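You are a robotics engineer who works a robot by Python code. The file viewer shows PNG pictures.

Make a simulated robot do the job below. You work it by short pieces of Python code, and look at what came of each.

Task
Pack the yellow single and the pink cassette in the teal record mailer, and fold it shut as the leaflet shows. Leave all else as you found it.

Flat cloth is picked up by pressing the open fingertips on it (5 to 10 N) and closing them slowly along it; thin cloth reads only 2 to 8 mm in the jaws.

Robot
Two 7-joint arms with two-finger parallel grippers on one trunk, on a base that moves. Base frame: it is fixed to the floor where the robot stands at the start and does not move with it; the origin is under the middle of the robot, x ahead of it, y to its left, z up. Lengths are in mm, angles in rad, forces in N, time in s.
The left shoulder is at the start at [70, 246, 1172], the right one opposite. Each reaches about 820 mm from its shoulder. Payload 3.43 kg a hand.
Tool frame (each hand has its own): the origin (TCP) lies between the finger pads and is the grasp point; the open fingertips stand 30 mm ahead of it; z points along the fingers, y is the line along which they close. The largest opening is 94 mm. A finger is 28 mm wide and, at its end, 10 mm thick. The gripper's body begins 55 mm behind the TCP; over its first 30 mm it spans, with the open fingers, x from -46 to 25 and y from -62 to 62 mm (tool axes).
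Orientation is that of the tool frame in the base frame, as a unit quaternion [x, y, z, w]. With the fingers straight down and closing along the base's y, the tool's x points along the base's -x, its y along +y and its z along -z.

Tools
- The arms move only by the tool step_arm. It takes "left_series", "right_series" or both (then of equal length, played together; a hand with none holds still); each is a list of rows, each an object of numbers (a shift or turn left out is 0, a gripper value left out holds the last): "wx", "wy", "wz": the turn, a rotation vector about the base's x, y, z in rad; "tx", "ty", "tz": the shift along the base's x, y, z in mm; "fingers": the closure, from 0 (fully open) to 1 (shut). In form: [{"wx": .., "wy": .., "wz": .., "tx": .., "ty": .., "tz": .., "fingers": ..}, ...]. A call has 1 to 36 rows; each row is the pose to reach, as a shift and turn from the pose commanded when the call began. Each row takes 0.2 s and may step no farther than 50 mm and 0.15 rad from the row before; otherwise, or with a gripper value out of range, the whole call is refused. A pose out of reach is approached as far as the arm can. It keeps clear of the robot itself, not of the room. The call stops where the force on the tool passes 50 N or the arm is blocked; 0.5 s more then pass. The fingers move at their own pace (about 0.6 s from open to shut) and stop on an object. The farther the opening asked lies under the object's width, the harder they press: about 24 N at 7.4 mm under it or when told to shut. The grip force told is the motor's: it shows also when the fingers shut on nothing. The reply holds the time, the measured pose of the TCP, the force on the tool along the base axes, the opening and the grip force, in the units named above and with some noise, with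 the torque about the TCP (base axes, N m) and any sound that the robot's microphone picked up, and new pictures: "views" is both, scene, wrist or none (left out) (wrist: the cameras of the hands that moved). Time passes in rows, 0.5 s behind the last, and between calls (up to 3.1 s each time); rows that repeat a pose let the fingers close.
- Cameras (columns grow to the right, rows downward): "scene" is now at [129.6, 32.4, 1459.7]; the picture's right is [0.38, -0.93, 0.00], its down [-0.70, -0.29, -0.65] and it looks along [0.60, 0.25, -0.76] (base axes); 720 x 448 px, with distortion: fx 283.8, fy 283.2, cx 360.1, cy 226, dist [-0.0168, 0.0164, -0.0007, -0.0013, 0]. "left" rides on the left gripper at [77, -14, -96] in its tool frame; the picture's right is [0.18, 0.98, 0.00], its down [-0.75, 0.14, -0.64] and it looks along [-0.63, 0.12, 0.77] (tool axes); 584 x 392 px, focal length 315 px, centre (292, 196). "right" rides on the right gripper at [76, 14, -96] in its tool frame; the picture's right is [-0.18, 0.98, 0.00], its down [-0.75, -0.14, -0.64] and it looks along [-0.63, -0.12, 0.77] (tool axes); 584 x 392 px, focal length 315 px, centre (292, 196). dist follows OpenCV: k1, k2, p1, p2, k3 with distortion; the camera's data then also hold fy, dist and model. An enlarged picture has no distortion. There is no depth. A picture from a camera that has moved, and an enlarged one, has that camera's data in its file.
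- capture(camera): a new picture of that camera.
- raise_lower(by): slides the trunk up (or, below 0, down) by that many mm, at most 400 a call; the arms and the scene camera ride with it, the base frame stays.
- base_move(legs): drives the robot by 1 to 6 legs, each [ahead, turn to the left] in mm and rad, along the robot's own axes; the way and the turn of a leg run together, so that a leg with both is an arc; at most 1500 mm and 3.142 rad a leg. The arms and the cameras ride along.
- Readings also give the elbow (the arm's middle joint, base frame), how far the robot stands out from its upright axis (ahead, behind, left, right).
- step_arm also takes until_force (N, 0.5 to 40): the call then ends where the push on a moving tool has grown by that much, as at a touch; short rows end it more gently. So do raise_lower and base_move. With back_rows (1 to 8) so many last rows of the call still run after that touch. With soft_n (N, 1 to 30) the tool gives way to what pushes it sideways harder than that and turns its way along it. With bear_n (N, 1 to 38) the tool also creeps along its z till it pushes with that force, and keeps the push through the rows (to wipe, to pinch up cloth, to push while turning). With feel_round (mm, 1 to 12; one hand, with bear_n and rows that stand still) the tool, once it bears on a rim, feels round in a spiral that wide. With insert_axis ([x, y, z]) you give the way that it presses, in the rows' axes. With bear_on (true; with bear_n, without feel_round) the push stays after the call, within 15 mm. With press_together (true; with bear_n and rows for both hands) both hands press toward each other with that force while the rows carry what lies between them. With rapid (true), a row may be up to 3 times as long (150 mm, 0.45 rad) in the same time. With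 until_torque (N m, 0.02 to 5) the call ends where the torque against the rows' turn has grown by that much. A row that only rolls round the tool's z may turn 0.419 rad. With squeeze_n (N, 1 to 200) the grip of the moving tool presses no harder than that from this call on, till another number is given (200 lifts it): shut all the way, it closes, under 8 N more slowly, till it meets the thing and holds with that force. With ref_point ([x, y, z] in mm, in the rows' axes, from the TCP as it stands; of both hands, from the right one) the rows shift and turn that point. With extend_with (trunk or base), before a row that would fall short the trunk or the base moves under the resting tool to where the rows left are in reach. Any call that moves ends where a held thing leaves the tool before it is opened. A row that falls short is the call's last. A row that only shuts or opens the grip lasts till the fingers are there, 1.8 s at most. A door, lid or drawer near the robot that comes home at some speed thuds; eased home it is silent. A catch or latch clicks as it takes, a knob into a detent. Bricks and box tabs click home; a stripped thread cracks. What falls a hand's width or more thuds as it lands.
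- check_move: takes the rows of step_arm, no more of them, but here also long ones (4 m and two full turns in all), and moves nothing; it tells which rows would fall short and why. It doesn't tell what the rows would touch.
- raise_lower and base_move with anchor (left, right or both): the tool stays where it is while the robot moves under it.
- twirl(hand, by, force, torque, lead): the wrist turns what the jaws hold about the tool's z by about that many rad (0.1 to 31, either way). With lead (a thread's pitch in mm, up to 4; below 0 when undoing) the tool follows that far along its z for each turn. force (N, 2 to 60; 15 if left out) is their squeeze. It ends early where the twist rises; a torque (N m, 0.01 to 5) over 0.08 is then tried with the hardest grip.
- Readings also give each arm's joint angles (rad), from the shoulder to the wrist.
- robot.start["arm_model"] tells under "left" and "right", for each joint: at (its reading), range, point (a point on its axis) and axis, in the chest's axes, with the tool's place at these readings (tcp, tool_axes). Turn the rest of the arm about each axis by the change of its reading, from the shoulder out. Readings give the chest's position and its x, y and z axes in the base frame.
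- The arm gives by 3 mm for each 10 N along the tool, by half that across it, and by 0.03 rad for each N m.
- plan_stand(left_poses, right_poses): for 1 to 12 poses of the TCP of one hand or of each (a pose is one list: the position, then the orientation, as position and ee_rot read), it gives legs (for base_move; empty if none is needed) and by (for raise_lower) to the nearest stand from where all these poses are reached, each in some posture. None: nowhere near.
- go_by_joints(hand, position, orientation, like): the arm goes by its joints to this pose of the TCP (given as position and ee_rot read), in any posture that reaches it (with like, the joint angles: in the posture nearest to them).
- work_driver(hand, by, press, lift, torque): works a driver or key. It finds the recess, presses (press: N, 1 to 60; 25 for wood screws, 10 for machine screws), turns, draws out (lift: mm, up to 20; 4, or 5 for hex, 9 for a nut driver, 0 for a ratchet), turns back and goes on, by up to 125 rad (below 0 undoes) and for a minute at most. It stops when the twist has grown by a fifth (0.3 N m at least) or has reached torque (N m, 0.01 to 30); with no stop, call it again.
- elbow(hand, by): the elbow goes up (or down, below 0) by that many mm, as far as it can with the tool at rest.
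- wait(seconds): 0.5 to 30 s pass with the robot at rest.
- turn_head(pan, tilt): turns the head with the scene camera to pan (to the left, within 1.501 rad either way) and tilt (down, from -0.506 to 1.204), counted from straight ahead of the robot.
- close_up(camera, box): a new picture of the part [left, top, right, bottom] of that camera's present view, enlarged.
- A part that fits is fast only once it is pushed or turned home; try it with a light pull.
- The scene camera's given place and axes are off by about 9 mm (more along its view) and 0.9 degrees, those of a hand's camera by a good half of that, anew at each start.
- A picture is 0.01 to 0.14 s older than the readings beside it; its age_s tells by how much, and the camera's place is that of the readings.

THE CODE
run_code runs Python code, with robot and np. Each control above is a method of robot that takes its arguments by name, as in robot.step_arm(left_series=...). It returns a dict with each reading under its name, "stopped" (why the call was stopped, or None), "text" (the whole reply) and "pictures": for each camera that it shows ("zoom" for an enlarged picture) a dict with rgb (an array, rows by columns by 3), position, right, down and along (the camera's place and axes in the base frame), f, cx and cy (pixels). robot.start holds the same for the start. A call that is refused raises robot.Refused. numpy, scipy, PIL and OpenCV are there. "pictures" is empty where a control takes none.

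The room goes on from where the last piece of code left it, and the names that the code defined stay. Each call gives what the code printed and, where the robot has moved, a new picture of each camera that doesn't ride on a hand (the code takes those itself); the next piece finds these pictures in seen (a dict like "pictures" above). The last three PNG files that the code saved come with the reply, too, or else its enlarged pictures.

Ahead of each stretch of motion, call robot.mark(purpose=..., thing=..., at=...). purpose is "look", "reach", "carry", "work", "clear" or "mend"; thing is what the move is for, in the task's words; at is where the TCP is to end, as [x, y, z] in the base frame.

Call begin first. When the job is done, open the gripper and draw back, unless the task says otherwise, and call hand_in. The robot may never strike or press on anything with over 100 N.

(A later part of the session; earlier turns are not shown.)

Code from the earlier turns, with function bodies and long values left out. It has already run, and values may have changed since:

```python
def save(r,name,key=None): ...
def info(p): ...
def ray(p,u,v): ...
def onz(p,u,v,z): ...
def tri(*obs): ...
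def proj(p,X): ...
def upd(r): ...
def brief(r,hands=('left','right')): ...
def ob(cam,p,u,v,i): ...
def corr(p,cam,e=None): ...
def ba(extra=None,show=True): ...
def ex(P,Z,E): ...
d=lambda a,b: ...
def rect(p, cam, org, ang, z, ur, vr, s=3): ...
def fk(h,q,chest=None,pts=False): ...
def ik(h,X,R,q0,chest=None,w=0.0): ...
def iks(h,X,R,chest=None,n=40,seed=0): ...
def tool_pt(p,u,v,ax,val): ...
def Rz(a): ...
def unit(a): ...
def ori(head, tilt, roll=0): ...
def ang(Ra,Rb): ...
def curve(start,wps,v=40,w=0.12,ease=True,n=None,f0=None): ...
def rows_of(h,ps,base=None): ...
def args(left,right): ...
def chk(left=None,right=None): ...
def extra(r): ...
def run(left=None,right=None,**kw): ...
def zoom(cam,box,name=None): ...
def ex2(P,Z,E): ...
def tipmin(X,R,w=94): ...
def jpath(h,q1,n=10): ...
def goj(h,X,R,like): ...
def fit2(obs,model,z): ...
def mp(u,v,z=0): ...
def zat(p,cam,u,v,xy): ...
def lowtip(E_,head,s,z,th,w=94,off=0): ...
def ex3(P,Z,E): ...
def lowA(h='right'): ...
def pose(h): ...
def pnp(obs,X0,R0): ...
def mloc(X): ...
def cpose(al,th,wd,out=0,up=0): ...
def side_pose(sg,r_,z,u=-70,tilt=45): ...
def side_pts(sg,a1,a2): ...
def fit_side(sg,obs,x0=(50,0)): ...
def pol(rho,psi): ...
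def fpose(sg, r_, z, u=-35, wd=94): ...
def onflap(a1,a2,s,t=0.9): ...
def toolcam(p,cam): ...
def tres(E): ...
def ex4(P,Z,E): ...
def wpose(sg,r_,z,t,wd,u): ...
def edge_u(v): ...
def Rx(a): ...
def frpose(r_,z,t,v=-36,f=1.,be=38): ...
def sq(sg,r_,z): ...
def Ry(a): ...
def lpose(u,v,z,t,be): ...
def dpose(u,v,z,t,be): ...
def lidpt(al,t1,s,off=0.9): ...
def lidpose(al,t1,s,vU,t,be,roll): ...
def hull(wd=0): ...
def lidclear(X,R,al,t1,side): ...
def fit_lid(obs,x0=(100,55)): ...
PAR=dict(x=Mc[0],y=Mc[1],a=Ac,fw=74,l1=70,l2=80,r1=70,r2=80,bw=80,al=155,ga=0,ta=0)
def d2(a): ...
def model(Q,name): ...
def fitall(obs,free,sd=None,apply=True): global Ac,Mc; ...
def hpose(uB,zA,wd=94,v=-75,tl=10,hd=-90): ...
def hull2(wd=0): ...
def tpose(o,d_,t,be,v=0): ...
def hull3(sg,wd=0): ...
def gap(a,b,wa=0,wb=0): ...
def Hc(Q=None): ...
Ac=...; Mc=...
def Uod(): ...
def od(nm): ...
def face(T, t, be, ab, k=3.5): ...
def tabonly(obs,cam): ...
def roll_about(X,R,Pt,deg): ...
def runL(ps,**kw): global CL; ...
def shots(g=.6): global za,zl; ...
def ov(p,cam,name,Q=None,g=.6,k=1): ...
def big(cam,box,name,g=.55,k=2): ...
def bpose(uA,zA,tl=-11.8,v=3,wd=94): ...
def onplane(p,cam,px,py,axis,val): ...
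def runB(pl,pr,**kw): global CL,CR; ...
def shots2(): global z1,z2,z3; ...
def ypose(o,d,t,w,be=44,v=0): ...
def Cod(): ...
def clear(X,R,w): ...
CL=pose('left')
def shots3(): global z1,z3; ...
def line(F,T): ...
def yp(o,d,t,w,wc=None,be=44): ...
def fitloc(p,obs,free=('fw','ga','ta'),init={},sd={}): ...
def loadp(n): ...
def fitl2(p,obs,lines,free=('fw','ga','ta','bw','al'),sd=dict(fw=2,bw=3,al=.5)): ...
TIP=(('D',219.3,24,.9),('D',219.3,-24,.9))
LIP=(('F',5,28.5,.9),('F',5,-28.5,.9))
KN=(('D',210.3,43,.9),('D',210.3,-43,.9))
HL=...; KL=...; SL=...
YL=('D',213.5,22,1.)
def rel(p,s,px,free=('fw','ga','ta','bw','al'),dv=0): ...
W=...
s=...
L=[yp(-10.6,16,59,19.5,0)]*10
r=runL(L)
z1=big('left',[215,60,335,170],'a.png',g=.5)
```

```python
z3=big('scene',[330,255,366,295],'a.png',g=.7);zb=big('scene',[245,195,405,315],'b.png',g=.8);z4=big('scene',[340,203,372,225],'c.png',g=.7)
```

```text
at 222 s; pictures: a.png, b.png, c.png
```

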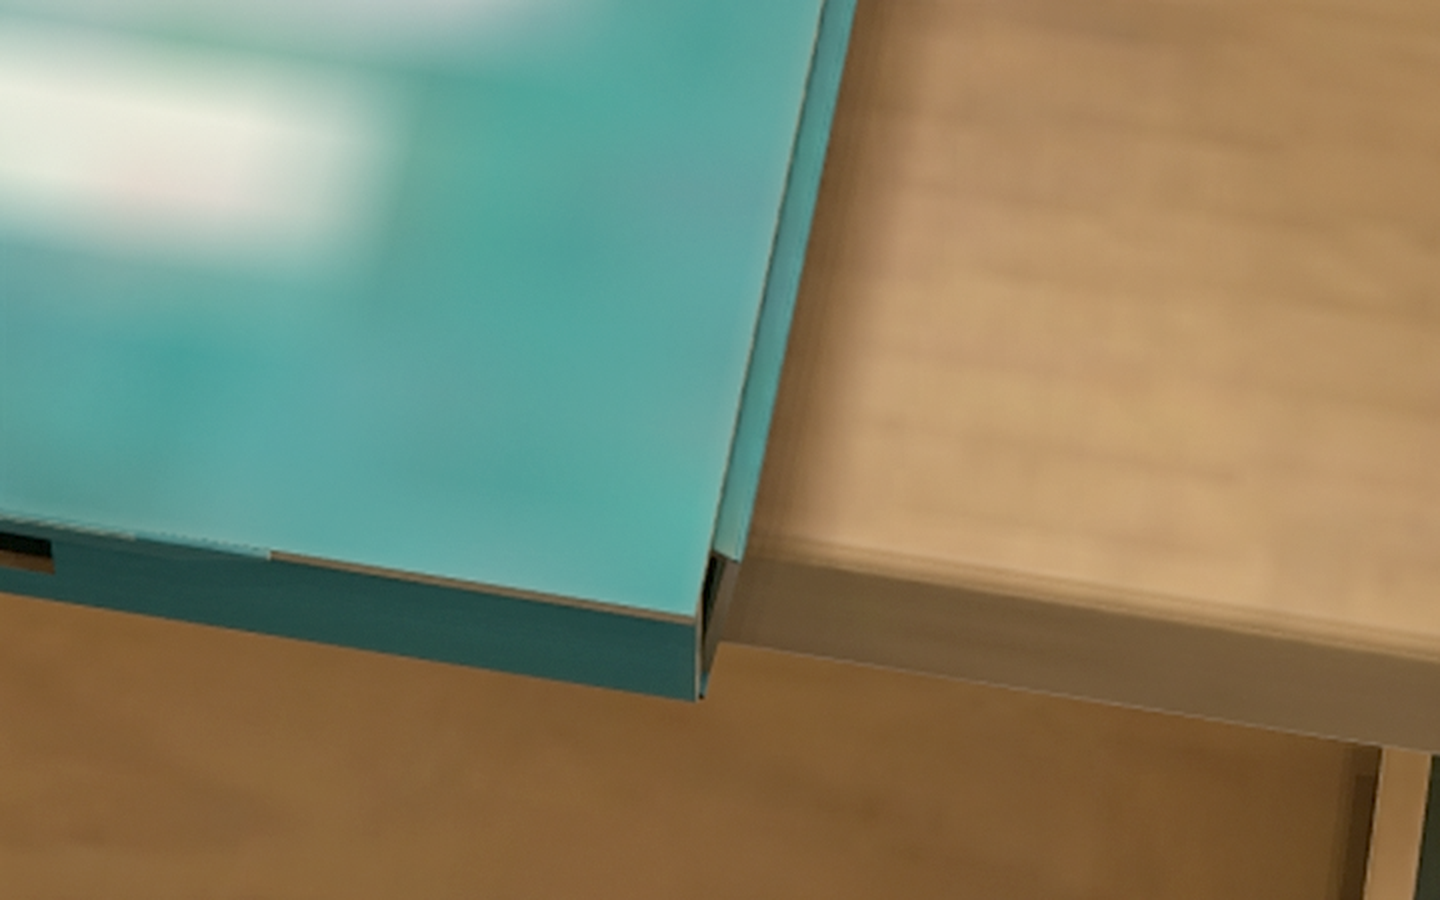

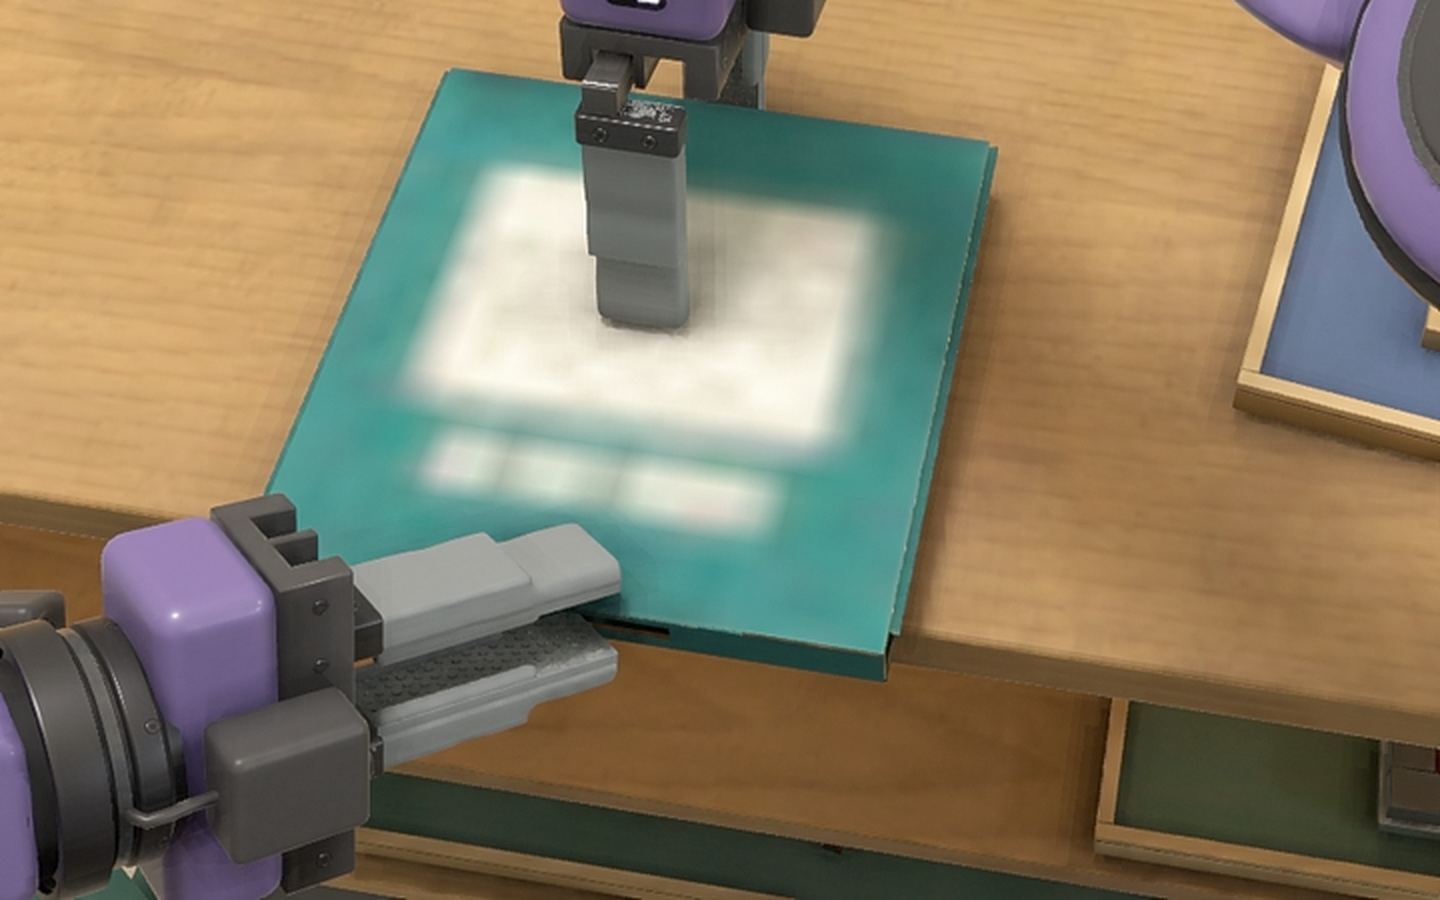

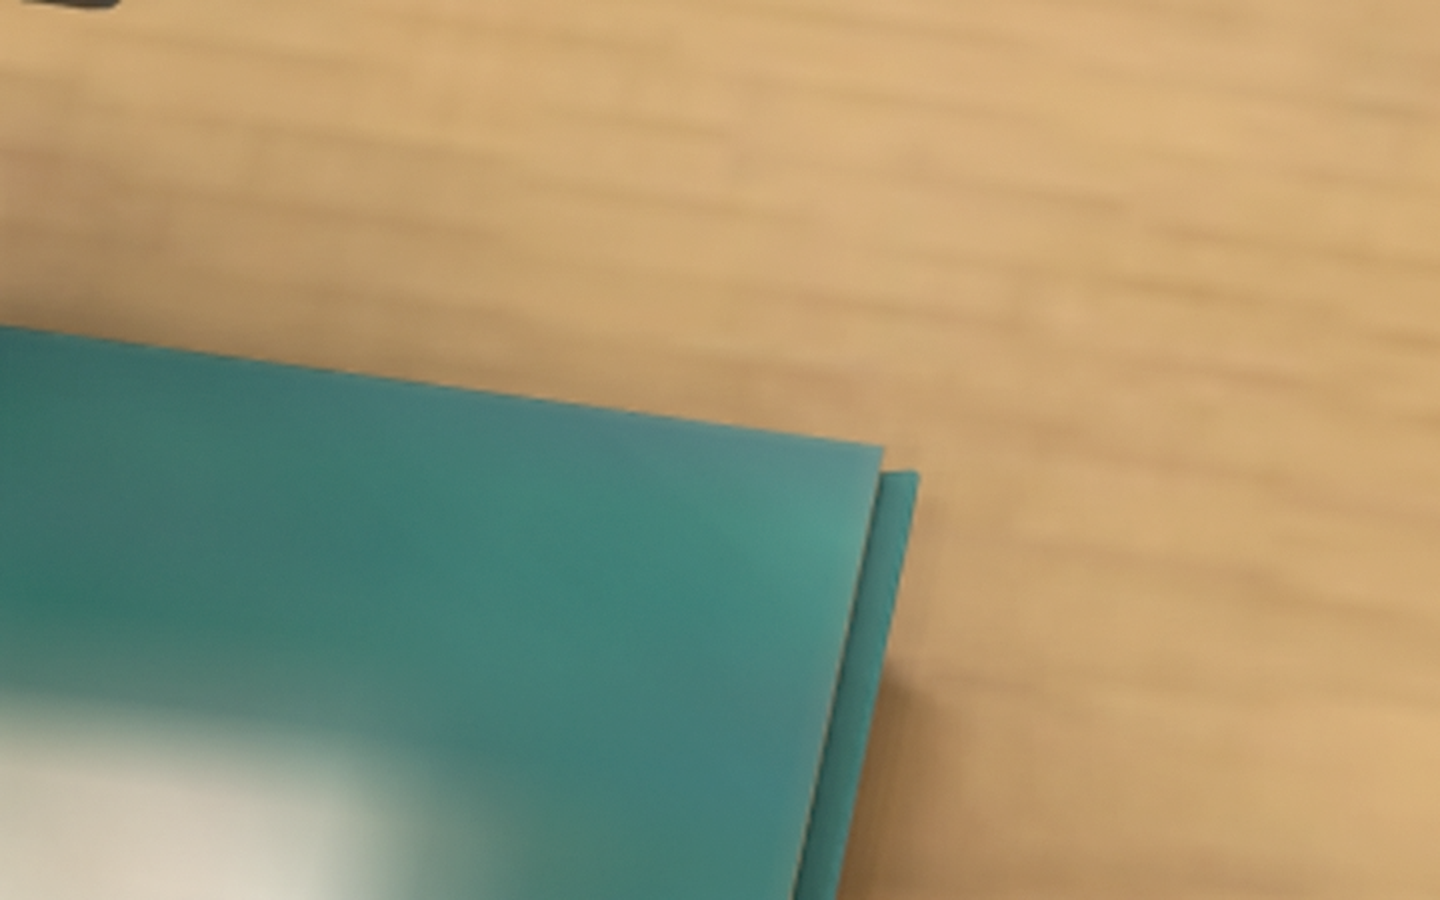

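```python
obs=[('s',z3,348,309,('D',196.3,-96.5,.9)),('s',z3,348,351,('F',0,-96.5,.9)),('s',z3,135,277,('D',196.3,-53,.9)),('s',z4,442,223,('D',0,-96.5,.9)),('s',zb,223,34.5,('D',0,96.5,.9)),('s',z3,27,287,('F',5,-28.5,.9))]
PAR['al']=180
fitall(obs,['x','y','a','bw'],dict(x=8,y=4,a=2,bw=2));UC=-98.0
print(edge_u(-96),edge_u(0),Cod())
def spose(v,z,u=-62,tl=16,wd=94):
    Rm=Rx(tl)@ori(0,0,0);s=-np.sign(Rm[1,1]);A=Rm@[0,s*wd/2,30]
    return mp(u-A[0],v-A[1],z-A[2]),Rz(Ac)@Rm,1-wd/94
e=spose(-101,36);print(e[1].round(2),[mloc(e[0]+e[1]@[0,y,30]).round(1) for y in(-57,-47,47,57)],mloc(e[0]+e[1]@[77,14,-96]))
CR=pose('right');X,R=CR
def yq(o,d,t,w,v,be=44): return ypose(o,d,t,w,be,v)
L=curve(CL,[yq(-3,16.5,59,24,0),yq(6,12,62,24,-2),yq(18,6,78,18,-35),yq(16,3.8,90,13,-85),yq(9,3.8,92,13,-92)],v=11,w=.06,f0=1-22/94)
b0=bpose(103,9.5);b1=bpose(104,42,-8)
Rr=curve(bpose(109,-7),[b0,b1,(mp(10,-45,85),Rz(Ac)@Rx(8)@ori(-45,0,0),0),spose(-101,48),e],v=16,w=.11,f0=0)
print(len(L),len(Rr));CRc=bpose(109,-7)[:2]
print(robot.check_move(left_series=rows_of('left',L+[L[-1]]*max(0,len(Rr)-len(L)),base=CL[:2]),right_series=rows_of('right',Rr+[Rr[-1]]*max(0,len(L)-len(Rr)),base=CRc))['text'])
print([min(mloc(x[0]+x[1]@[a,y,30])[2] for y in(-57,-47,47,57) for a in(-14,14)).round() for x in Rr]);print(gap(L[-1],Rr[-1],13,94))
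```

```text
{'x': 546.1, 'y': 154.5, 'a': -3.2, 'bw': 94.4} res mm [ 0.1 -0.9  1.5 -0.2 -1.2 -1.1 -1.   1.   1.2  1.3 -0.7  0.5]
-79.11737354150246 -78.5544339571586 [array([-3.9, 17.2,  1.1]), array([-13.8,   0.6,   1. ])]
[[-1.    0.05  0.02]
 [ 0.06  0.96  0.28]
 [ 0.    0.28 -0.96]] [array([ -62. , -110.6,   33.2]), array([ -62., -101.,   36.]), array([-62. , -10.6,  61.9]), array([-62. ,  -1. ,  64.7])] [-139.    -77.09  173.93]
14 21
every row is in reach
[np.float64(-4.0), np.float64(7.0), np.float64(27.0), np.float64(41.0), np.float64(43.0), np.float64(46.0), np.float64(48.0), np.float64(50.0), np.float64(52.0), np.float64(51.0), np.float64(49.0), np.float64(48.0), np.float64(48.0), np.float64(47.0), np.float64(47.0), np.float64(46.0), np.float64(46.0), np.float64(46.0), np.float64(45.0), np.float64(40.0), np.float64(33.0)]
31
at 222 s; pictures: scene
```

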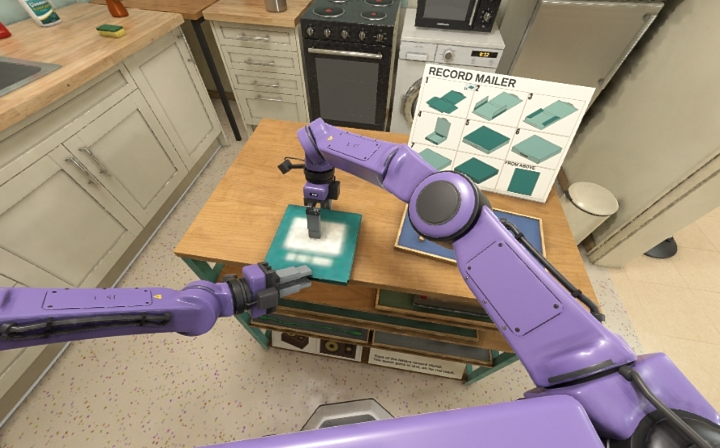

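```python
M_,A_=Mc.copy(),Ac;Mc=np.array([539.711,155.635,881.5]);Ac=-3.623;CR=bpose(109,-7)[:2];Mc,Ac=M_,A_
print(mloc(CR[0]),mloc(pose('right')[0]))
L=[yq(-3.5,17,59,23,0),yq(-2,18,59,25,0)];L+=curve(L[-1],[yq(7,16,62,25,-1),yq(20,8,78,18,-35),yq(18,3.8,90,13,-85),yq(10,3.8,92,13,-92)],n=20,f0=1-25/94)
Rr=[CR+(0,),CR+(0,),(bpose(101,1)[0],bpose(101,1)[1],0),(bpose(99.5,9)[0],bpose(99.5,9)[1],0)]
Rr+=curve(Rr[-1],[bpose(102,42,-8),(mp(10,-45,85),Rz(Ac)@Rx(8)@ori(-45,0,0),0),spose(-101,48),spose(-101,36)],v=17,w=.115,f0=0)
print(len(L),len(Rr))
robot.mark(purpose='mend',thing="mailer's tab (ease it out to fold the tongue)",at=L[-1][0].round().tolist())
r=runB(L,Rr);print(Cod())
X,R=pose('right');print([mloc(X+R@[0,y,30]).round(1) for y in(-47,47)])
save(robot.capture(camera='left'),'a.png');save(robot.capture(camera='right'),'b.png');z3=big('scene',[310,245,390,305],'c.png',g=.7)
```

```text
[62.73  3.33 31.98] [60.3   1.25 45.37]
22 23
t 227.8 stopped None
left [402.1, 82.3, 908.8] [0.652, 0.246, 0.271, 0.664] F [0.2, -0.1, -0.1] T [-0.01, -0.01, 0.03] w 13.7 g 0.1 
   q [1.363, 0.752, 0.806, 2.168, -1.658, 1.04, -2.609] elb [235.1, 487.2, 1107.1]
right [479.4, 93.2, 959.3] [0.029, 0.99, 0.141, 0.002] F [0.5, 0.7, 0.6] T [-0.01, -0.02, 0.0] w 93.2 g 0.0 
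   q [2.054, 0.415, 0.981, 1.922, 1.655, 0.942, -1.827] elb [432.0, -260.3, 1288.8]
  >> left joints allow a turn about the tool's z of: [0.349, -5.585]
  >> right joints allow a turn about the tool's z of: [5.411, -1.047]
U [  30.3  -11.2 -111.4] B,A [array([ -63.4, -102.1,   36.2]), array([-63.2, -11.8,  62.4])]
[array([ 10.2,   4.9, -91.3]), array([ 10.8,  -8.8, -91.2])]
[array([ -63.4, -102.1,   36.2]), array([-63.2, -11.8,  62.4])]
at 228 s; pictures: scene, a.png, b.png, c.png
```

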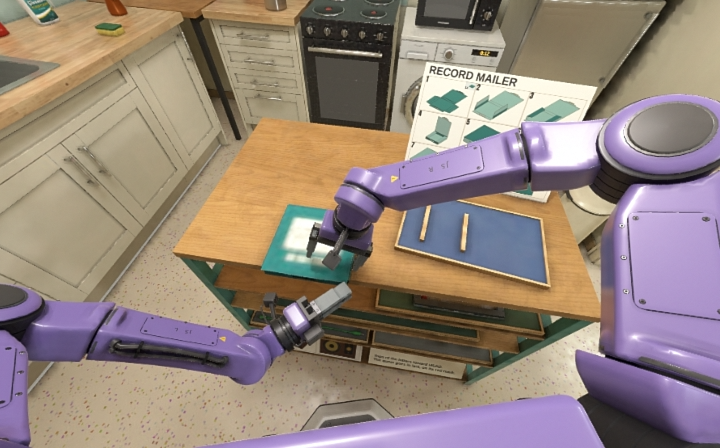

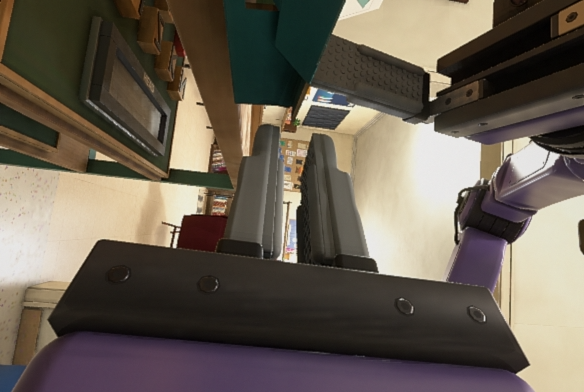

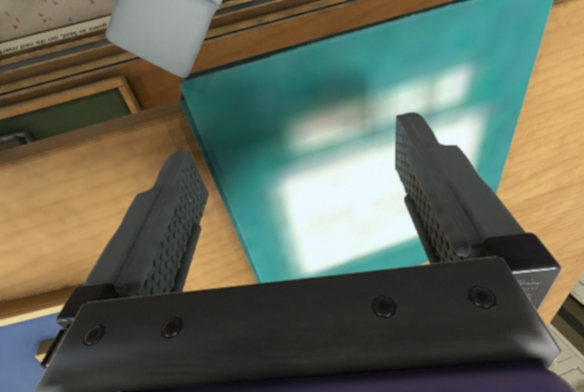

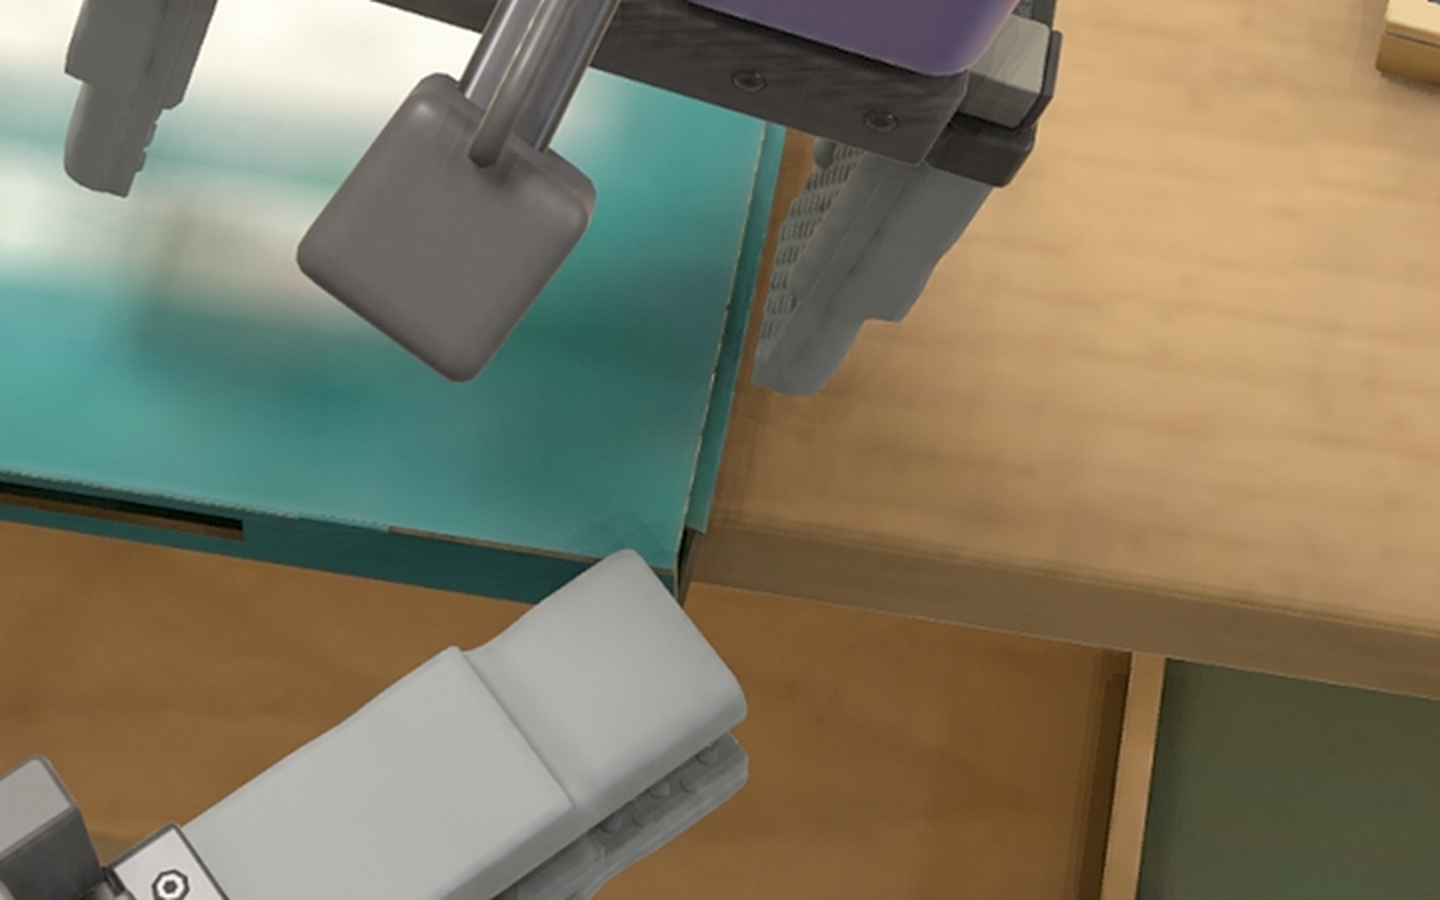

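```python
def sc(p,px,py,z,cam='s'):
    q=corr(p,cam);dr=np.array(q['along'])+(px/2-q['cx'])/q['f']*np.array(q['right'])+(py/2-q['cy'])/q['f']*np.array(q['down'])
    return mloc(q['position']+(881.5+z-q['position'][2])/dr[2]*dr).round(1)
print('pad corner',sc(z3,753,381,36),'lid edge',sc(z3,712,385,28.3),sc(z3,674,569,28.3),'strip edge',sc(z3,739,385,25.5),'upper left corner',sc(z3,630,548,45))
z1=big('left',[225,70,345,160],'a.png',g=.5);z2=big('right',[130,50,280,220],'b.png',g=.6)
X,R=pose('right');print('nominal',[mloc(X+R@[x,-46.6,30]).round(1) for x in(-14,14)])
```

```text
pad corner [ -75.3 -103.3   36. ] lid edge [-72.8 -96.7  28.3] [-103.2  -96.6   28.3] strip edge [ -70.6 -100.4   25.5] upper left corner [-109.1  -91.7   45. ]
nominal [array([ -49.4, -101.7,   36.2]), array([ -77.4, -101.6,   36.4])]
at 228 s; pictures: a.png, b.png
```

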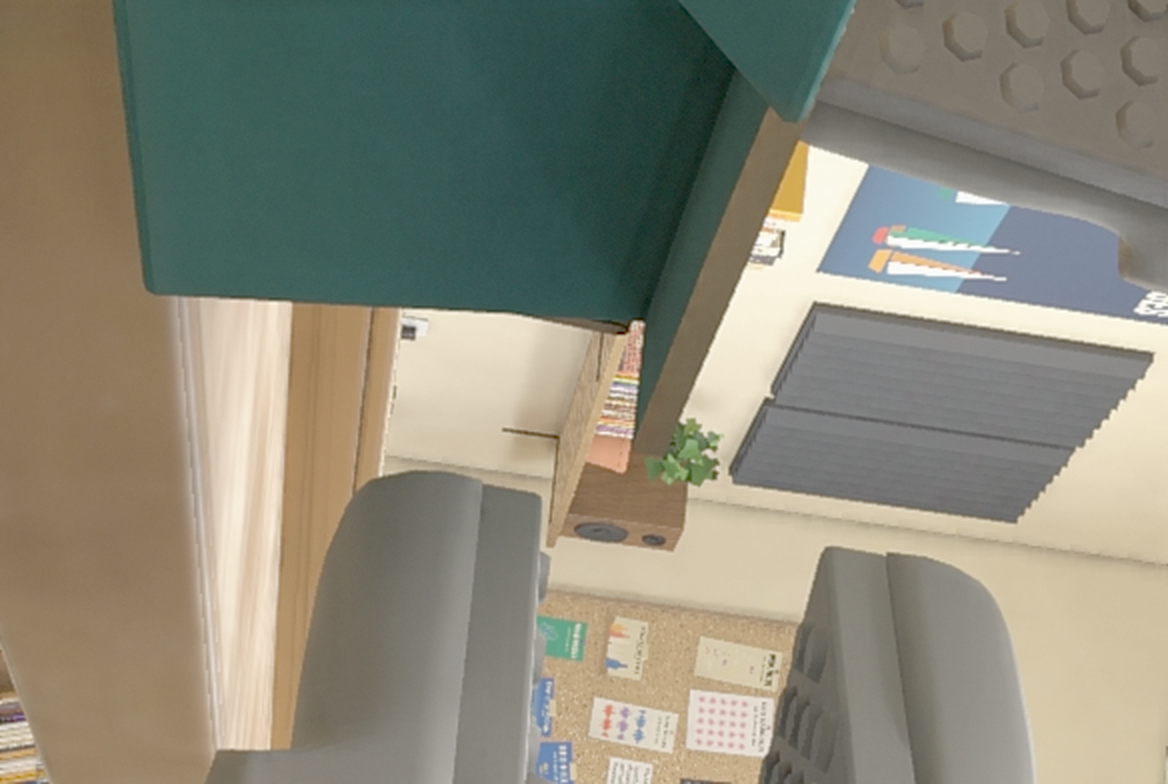

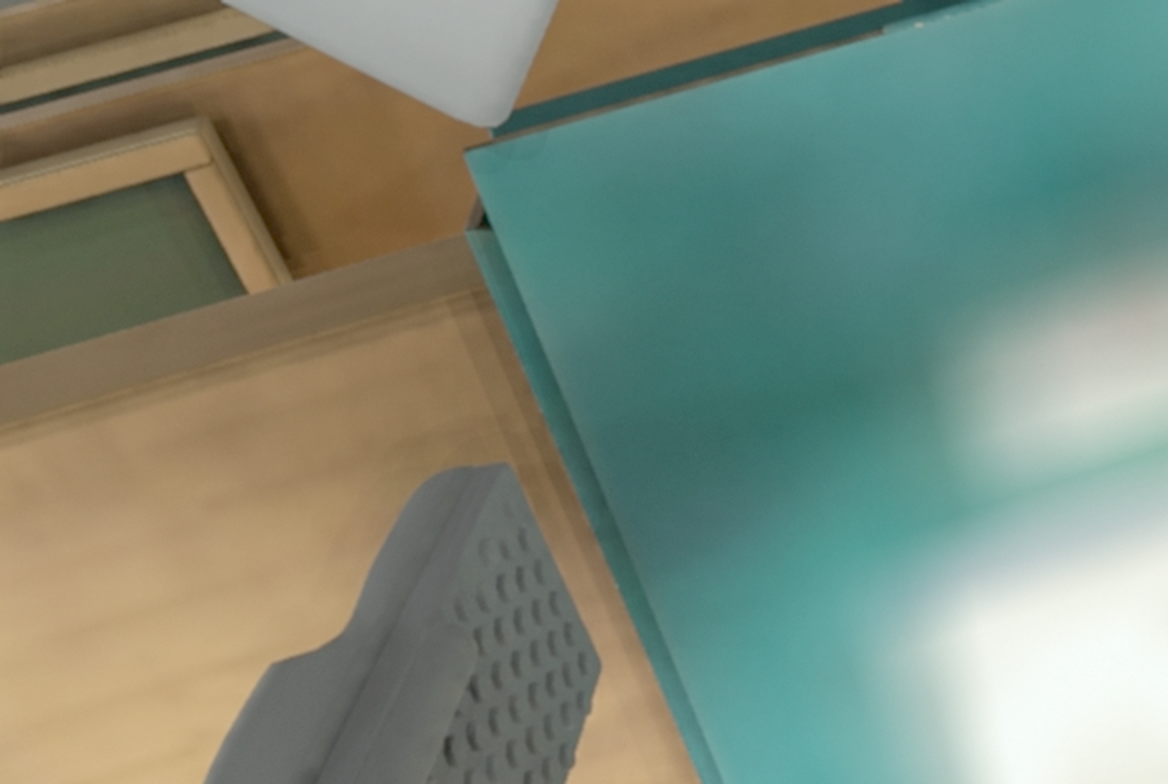

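```python
L=[yq(o,3.2,92,13,-92) for o in(8,6,4,2.5,1.4)]
Rr=[spose(v,z) for v,z in[(-98.5,35),(-96.2,33),(-95.8,30),(-95.8,27),(-95.8,25),(-95.8,23.5),(-95.8,23.5)]]
robot.mark(purpose='mend',thing="mailer's tab (ease it out to fold the tongue)",at=spose(-96,26)[0].round().tolist())
r=runB(L,Rr);print(Cod())
z1=big('left',[225,70,345,160],'a.png',g=.5);z2=big('right',[130,50,280,220],'b.png',g=.6);z3=big('scene',[330,252,378,292],'c.png',g=.7)
```

```text
t 229.3 stopped None
left [411.0, 81.5, 911.1] [0.652, 0.245, 0.27, 0.664] F [-0.4, 0.1, 0.4] T [-0.03, 0.03, -0.01] w 13.7 g 0.1 
   q [1.374, 0.738, 0.813, 2.149, -1.644, 1.031, -2.59] elb [237.2, 481.1, 1110.6]
right [479.4, 98.3, 948.5] [0.028, 0.99, 0.139, 0.004] F [-0.4, 0.6, 4.1] T [-0.19, -0.02, -0.05] w 93.1 g 0.0 
   q [2.03, 0.384, 0.976, 1.897, 1.639, 0.927, -1.808] elb [434.6, -248.1, 1283.2]
  >> left joints allow a turn about the tool's z of: [0.349, -5.585]
  >> right joints allow a turn about the tool's z of: [5.411, -1.047]
U [  22.   -11.9 -111.9] B,A [array([-63.3, -96.6,  25.2]), array([-63.3,  -6.3,  51. ])]
[array([  1.9,   4.2, -91.8]), array([  2.4,  -9.5, -91.8])]
at 229 s; pictures: scene, a.png, b.png, c.png
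```

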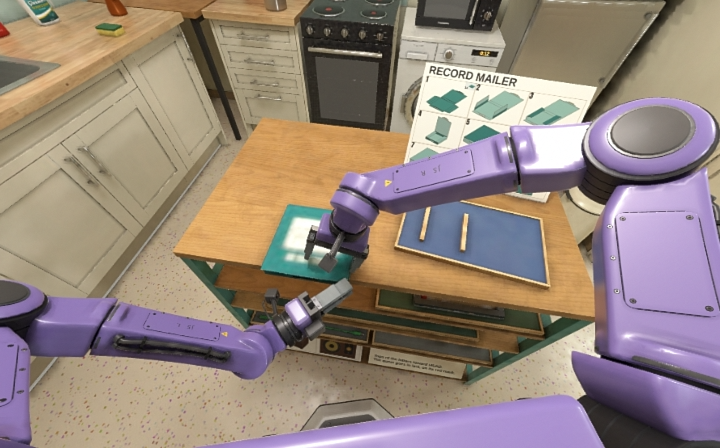

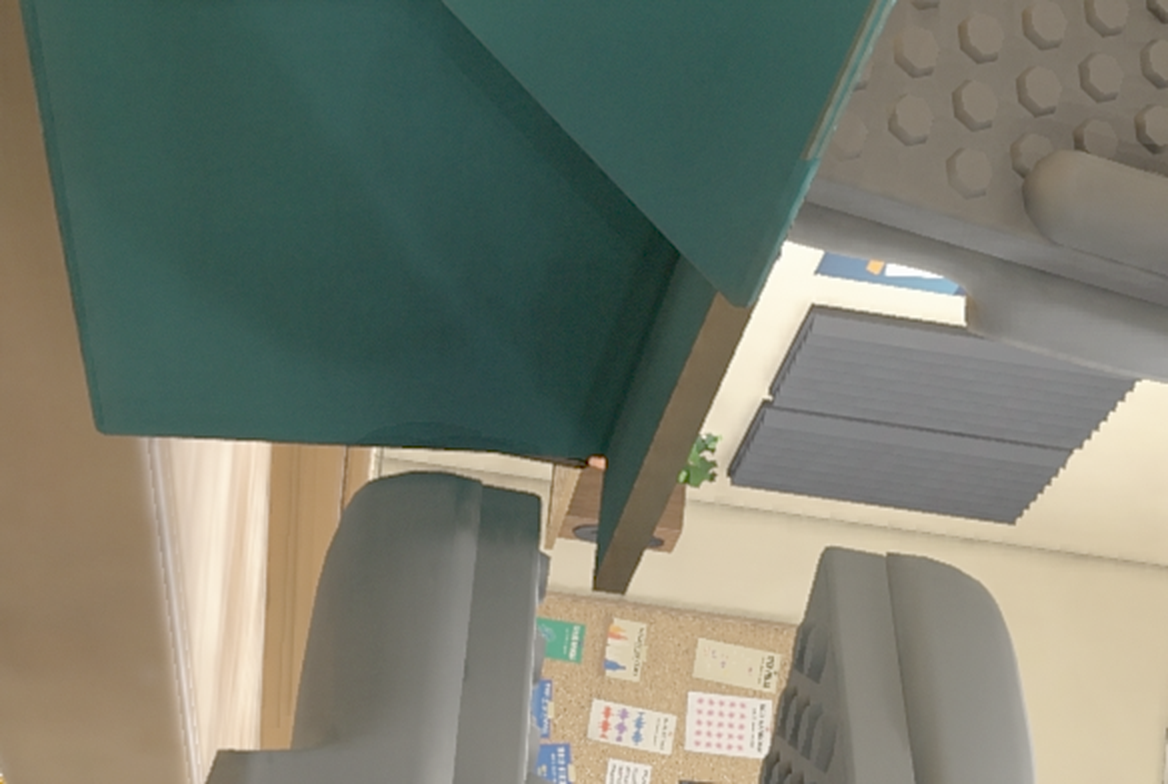

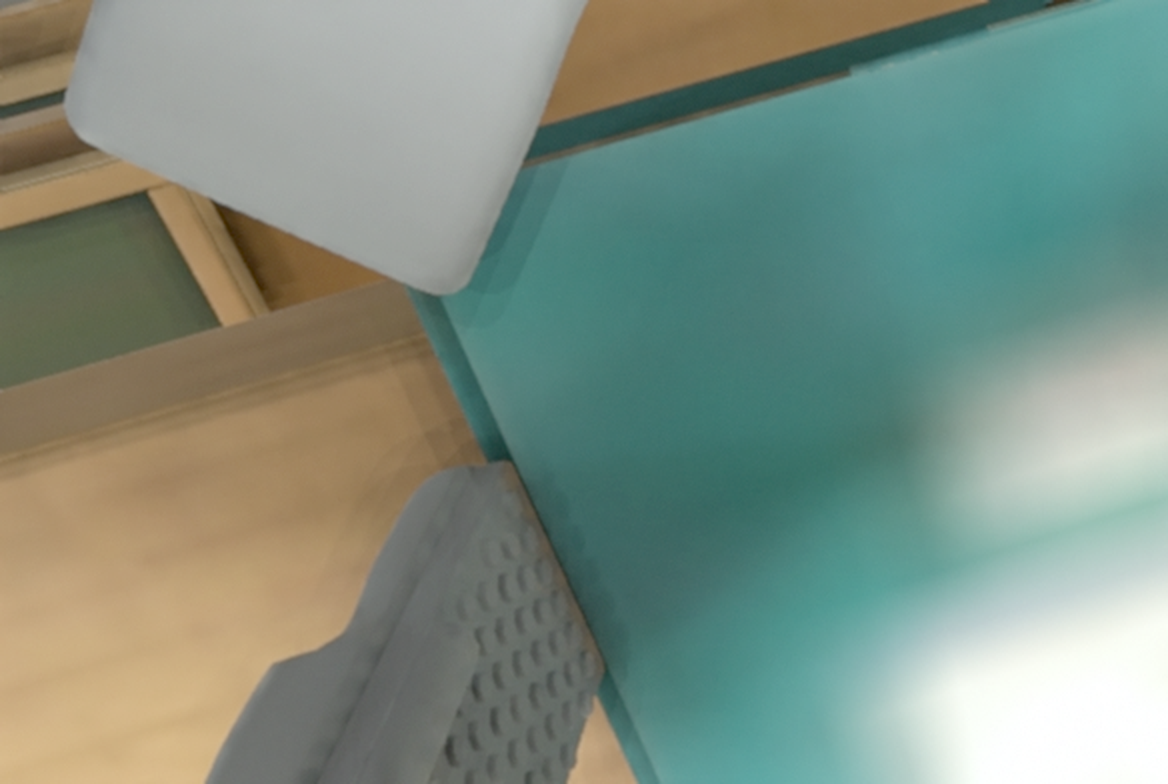

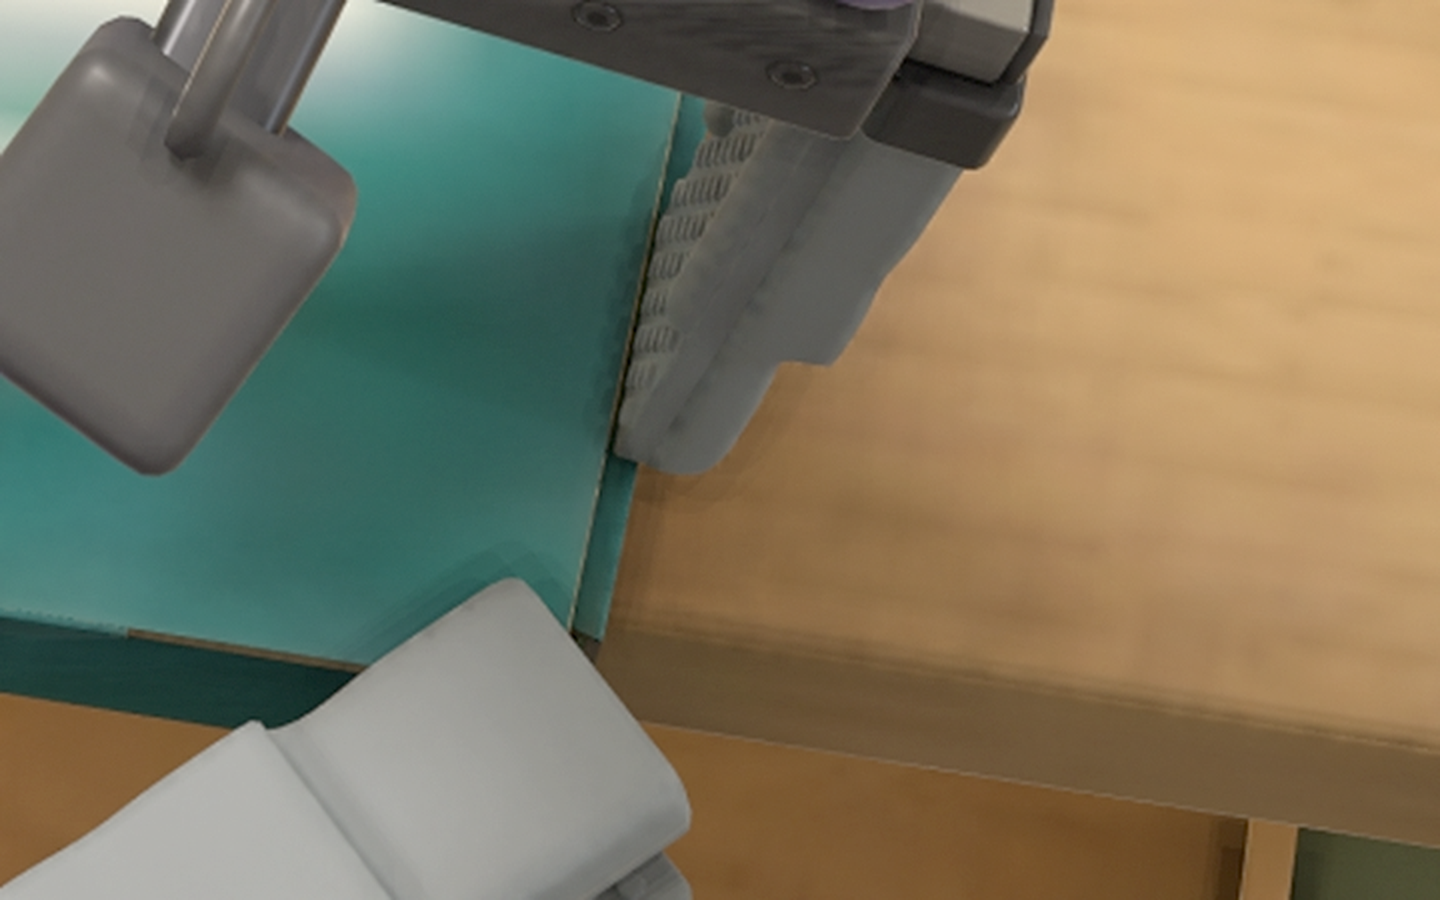

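```python
L=[yq(1.2,d,t,13,-92) for d,t in[(2,92),(.5,92),(-1.5,92),(-4,92.5),(-6.5,93),(-9,93.5),(-11.5,94),(-11.5,94),(-11.5,94)]]
Rr=[spose(-95.8,z) for z in(21.5,19.5,18,17,16.5,16)]
robot.mark(purpose='mend',thing="mailer's tab (ease it out to fold the tongue)",at=yq(1.2,-3,93,13,-92)[0].round().tolist())
r=runB(L,Rr);print(Cod())
def shots4():
    global z1,z2,z3
    z1=big('left',[195,0,375,160],'a.png',g=.5);z2=big('right',[130,50,280,220],'b.png',g=.6);z3=big('scene',[290,245,380,302],'c.png',g=.7)
shots4()
```

```text
t 231.9 stopped None
left [411.3, 81.7, 923.7] [0.646, 0.234, 0.282, 0.67] F [0.5, -0.8, -0.1] T [0.04, 0.01, -0.05] w 13.8 g 0.1 
   q [1.393, 0.752, 0.819, 2.168, -1.658, 1.038, -2.602] elb [235.3, 487.5, 1115.4]
right [479.5, 96.5, 947.1] [0.029, 0.991, 0.13, 0.005] F [0.6, -2.5, 17.3] T [-0.73, 0.27, 0.07] w 93.1 g 0.0 
   q [2.03, 0.374, 0.972, 1.888, 1.637, 0.941, -1.812] elb [437.5, -247.8, 1279.8]
  >> left joints allow a turn about the tool's z of: [0.349, -5.585]
  >> right joints allow a turn about the tool's z of: [4.887, -1.222]
U [  21.7  -26.2 -110.9] B,A [array([-62.9, -98.4,  24.9]), array([-62.8,  -7.6,  49.2])]
[array([  1.1, -10.7, -90.7]), array([  2.1, -24.5, -90.7])]
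at 232 s; pictures: scene, a.png, b.png, c.png
```

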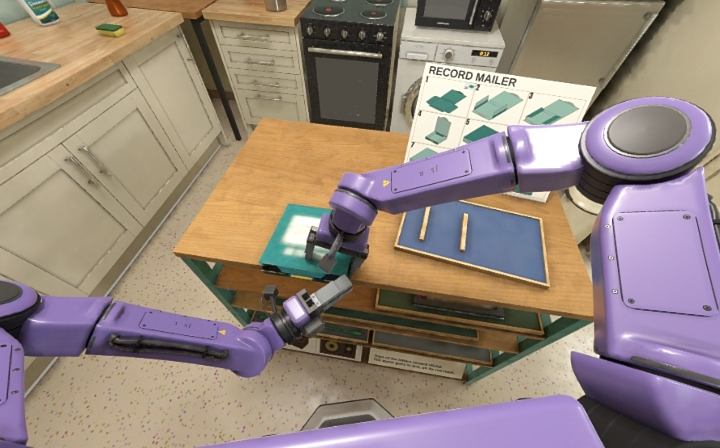

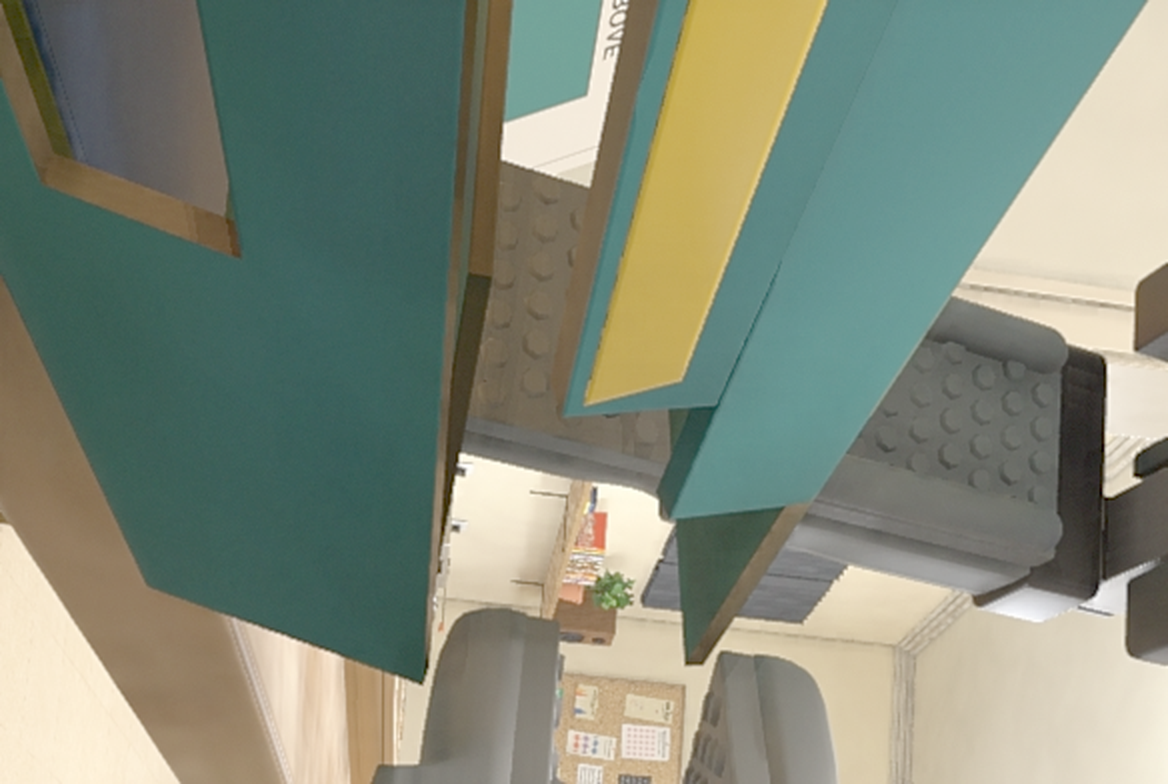

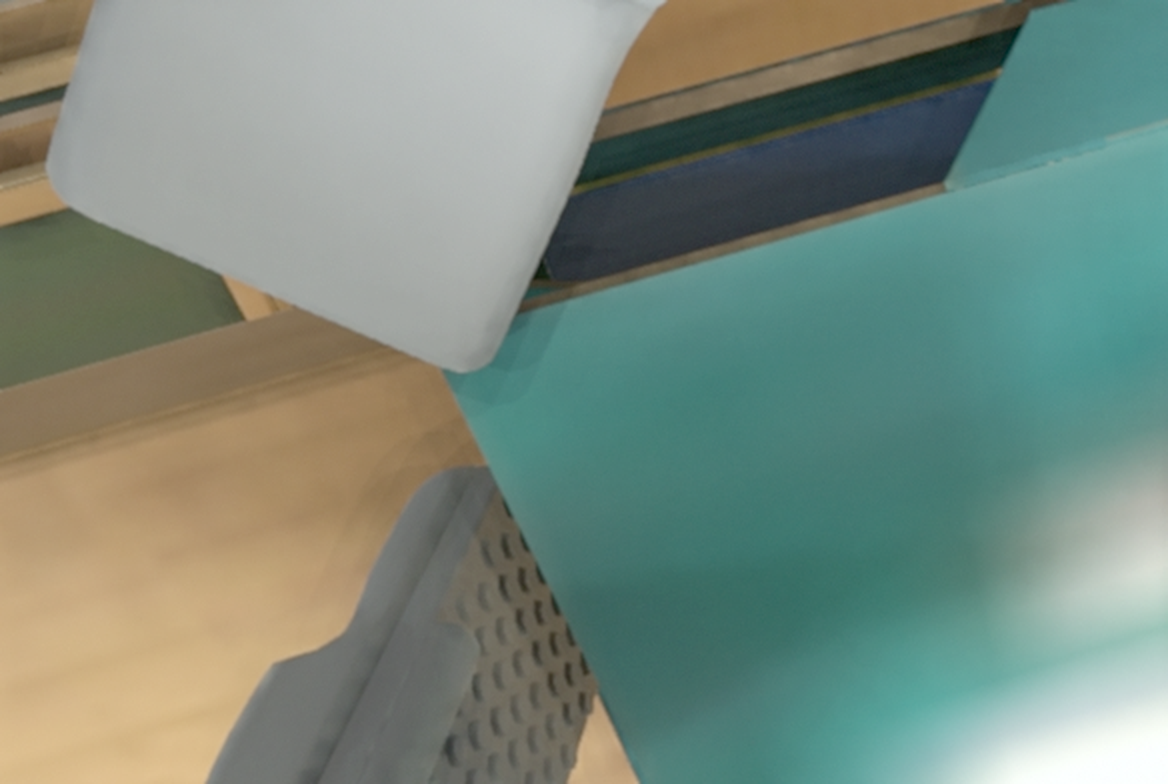

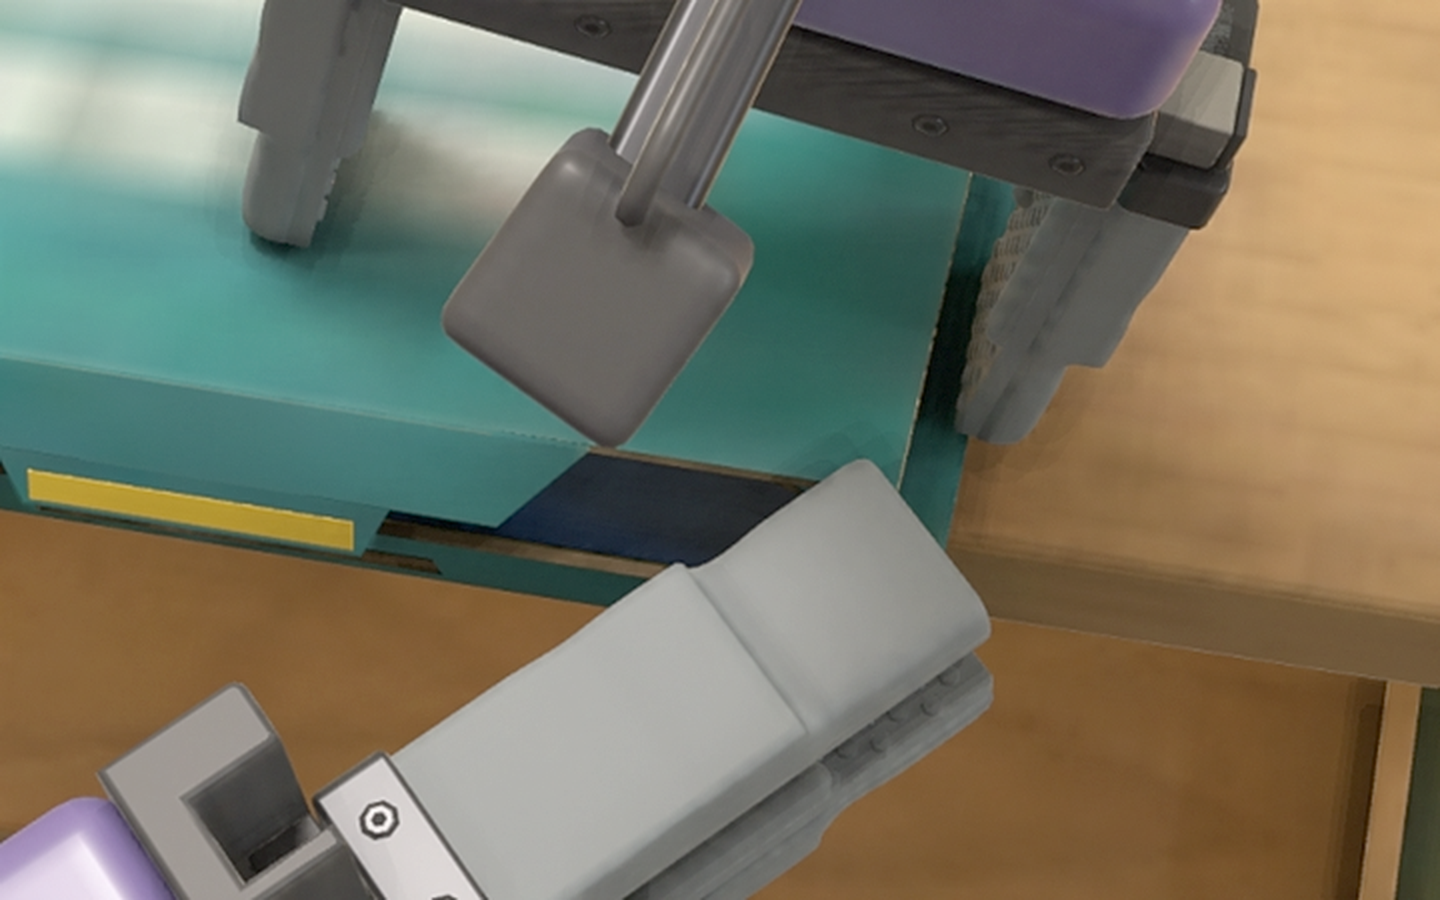

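```python
obs=[('l',z1,282.5,208.5,('D',219.3,-24,.9)),('l',z1,359,202.5,('D',210.3,-27,.9)),('l',z1,338,259.5,('D',210.3,-43,.9)),('l',z1,406,250,('D',196.3,-53,.9)),('l',z1,351,331.5,('D',196.3,-96.5,.9)),
('l',z1,211,341,('F',26.5,-95.5,.9)),('l',z1,73.5,291.5,('F',0,-95.5,.9)),('l',z1,23.5,93,('F',5,-28.5,.9)),('l',z1,121,128.5,('F',15.5,-28.5,.9)),
('s',z3,178.5,278.5,('D',219.3,-24,.9)),('s',z3,249,263.5,('D',210.3,-43,.9)),('s',z3,295,223.5,('D',196.3,-53,.9)),('s',z3,220.5,287,('F',5,-28.5,.9))]
PAR.update(al=173,ga=45,ta=20,fw=72,bw=90)
fitall(obs,['x','y','a','fw','ga','ta','bw','al'],dict(x=3,y=3,a=1,bw=10),apply=False)
fitloc(z1,[(2*u,2*v,n) for c,p,u,v,n in obs if c=='l'],('fw','ga','ta','bw','al'),sd=dict(bw=10))
save(robot.capture(camera='left'),'a.png');zb=big('scene',[245,195,405,315],'b.png',g=.8)
```

```text
{'x': 544.8, 'y': 154.8, 'a': -3.4, 'fw': 79.0, 'ga': 65.4, 'ta': 9.2, 'bw': 91.2, 'al': 172.8} res mm [-0.5  0.7 -0.   0.3 -0.6  0.6  0.6 -0.6  0.   0.4 -1.  -0.5 -1.5  0.8 -2.6 -0.7 -1.9 -0.8  1.4  0.1  0.7 -0.  -1.  -0.9  0.1  0.5]
[ 1.9 -6.4  1.3 -0.6] {'fw': (75.2, 0.7), 'ga': (67.6, 1.1), 'ta': (10.5, 2.4), 'bw': (92.9, 0.5), 'al': (172.8, 0.1)} res mm [-0.2  0.1 -0.1  0.2 -0.6  0.2  0.6 -0.7  0.3  0.2 -0.4 -0.2  0.7  0.3 -0.1 -0.1 -0.3  0. ]
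at 232 s; pictures: a.png, b.png
```

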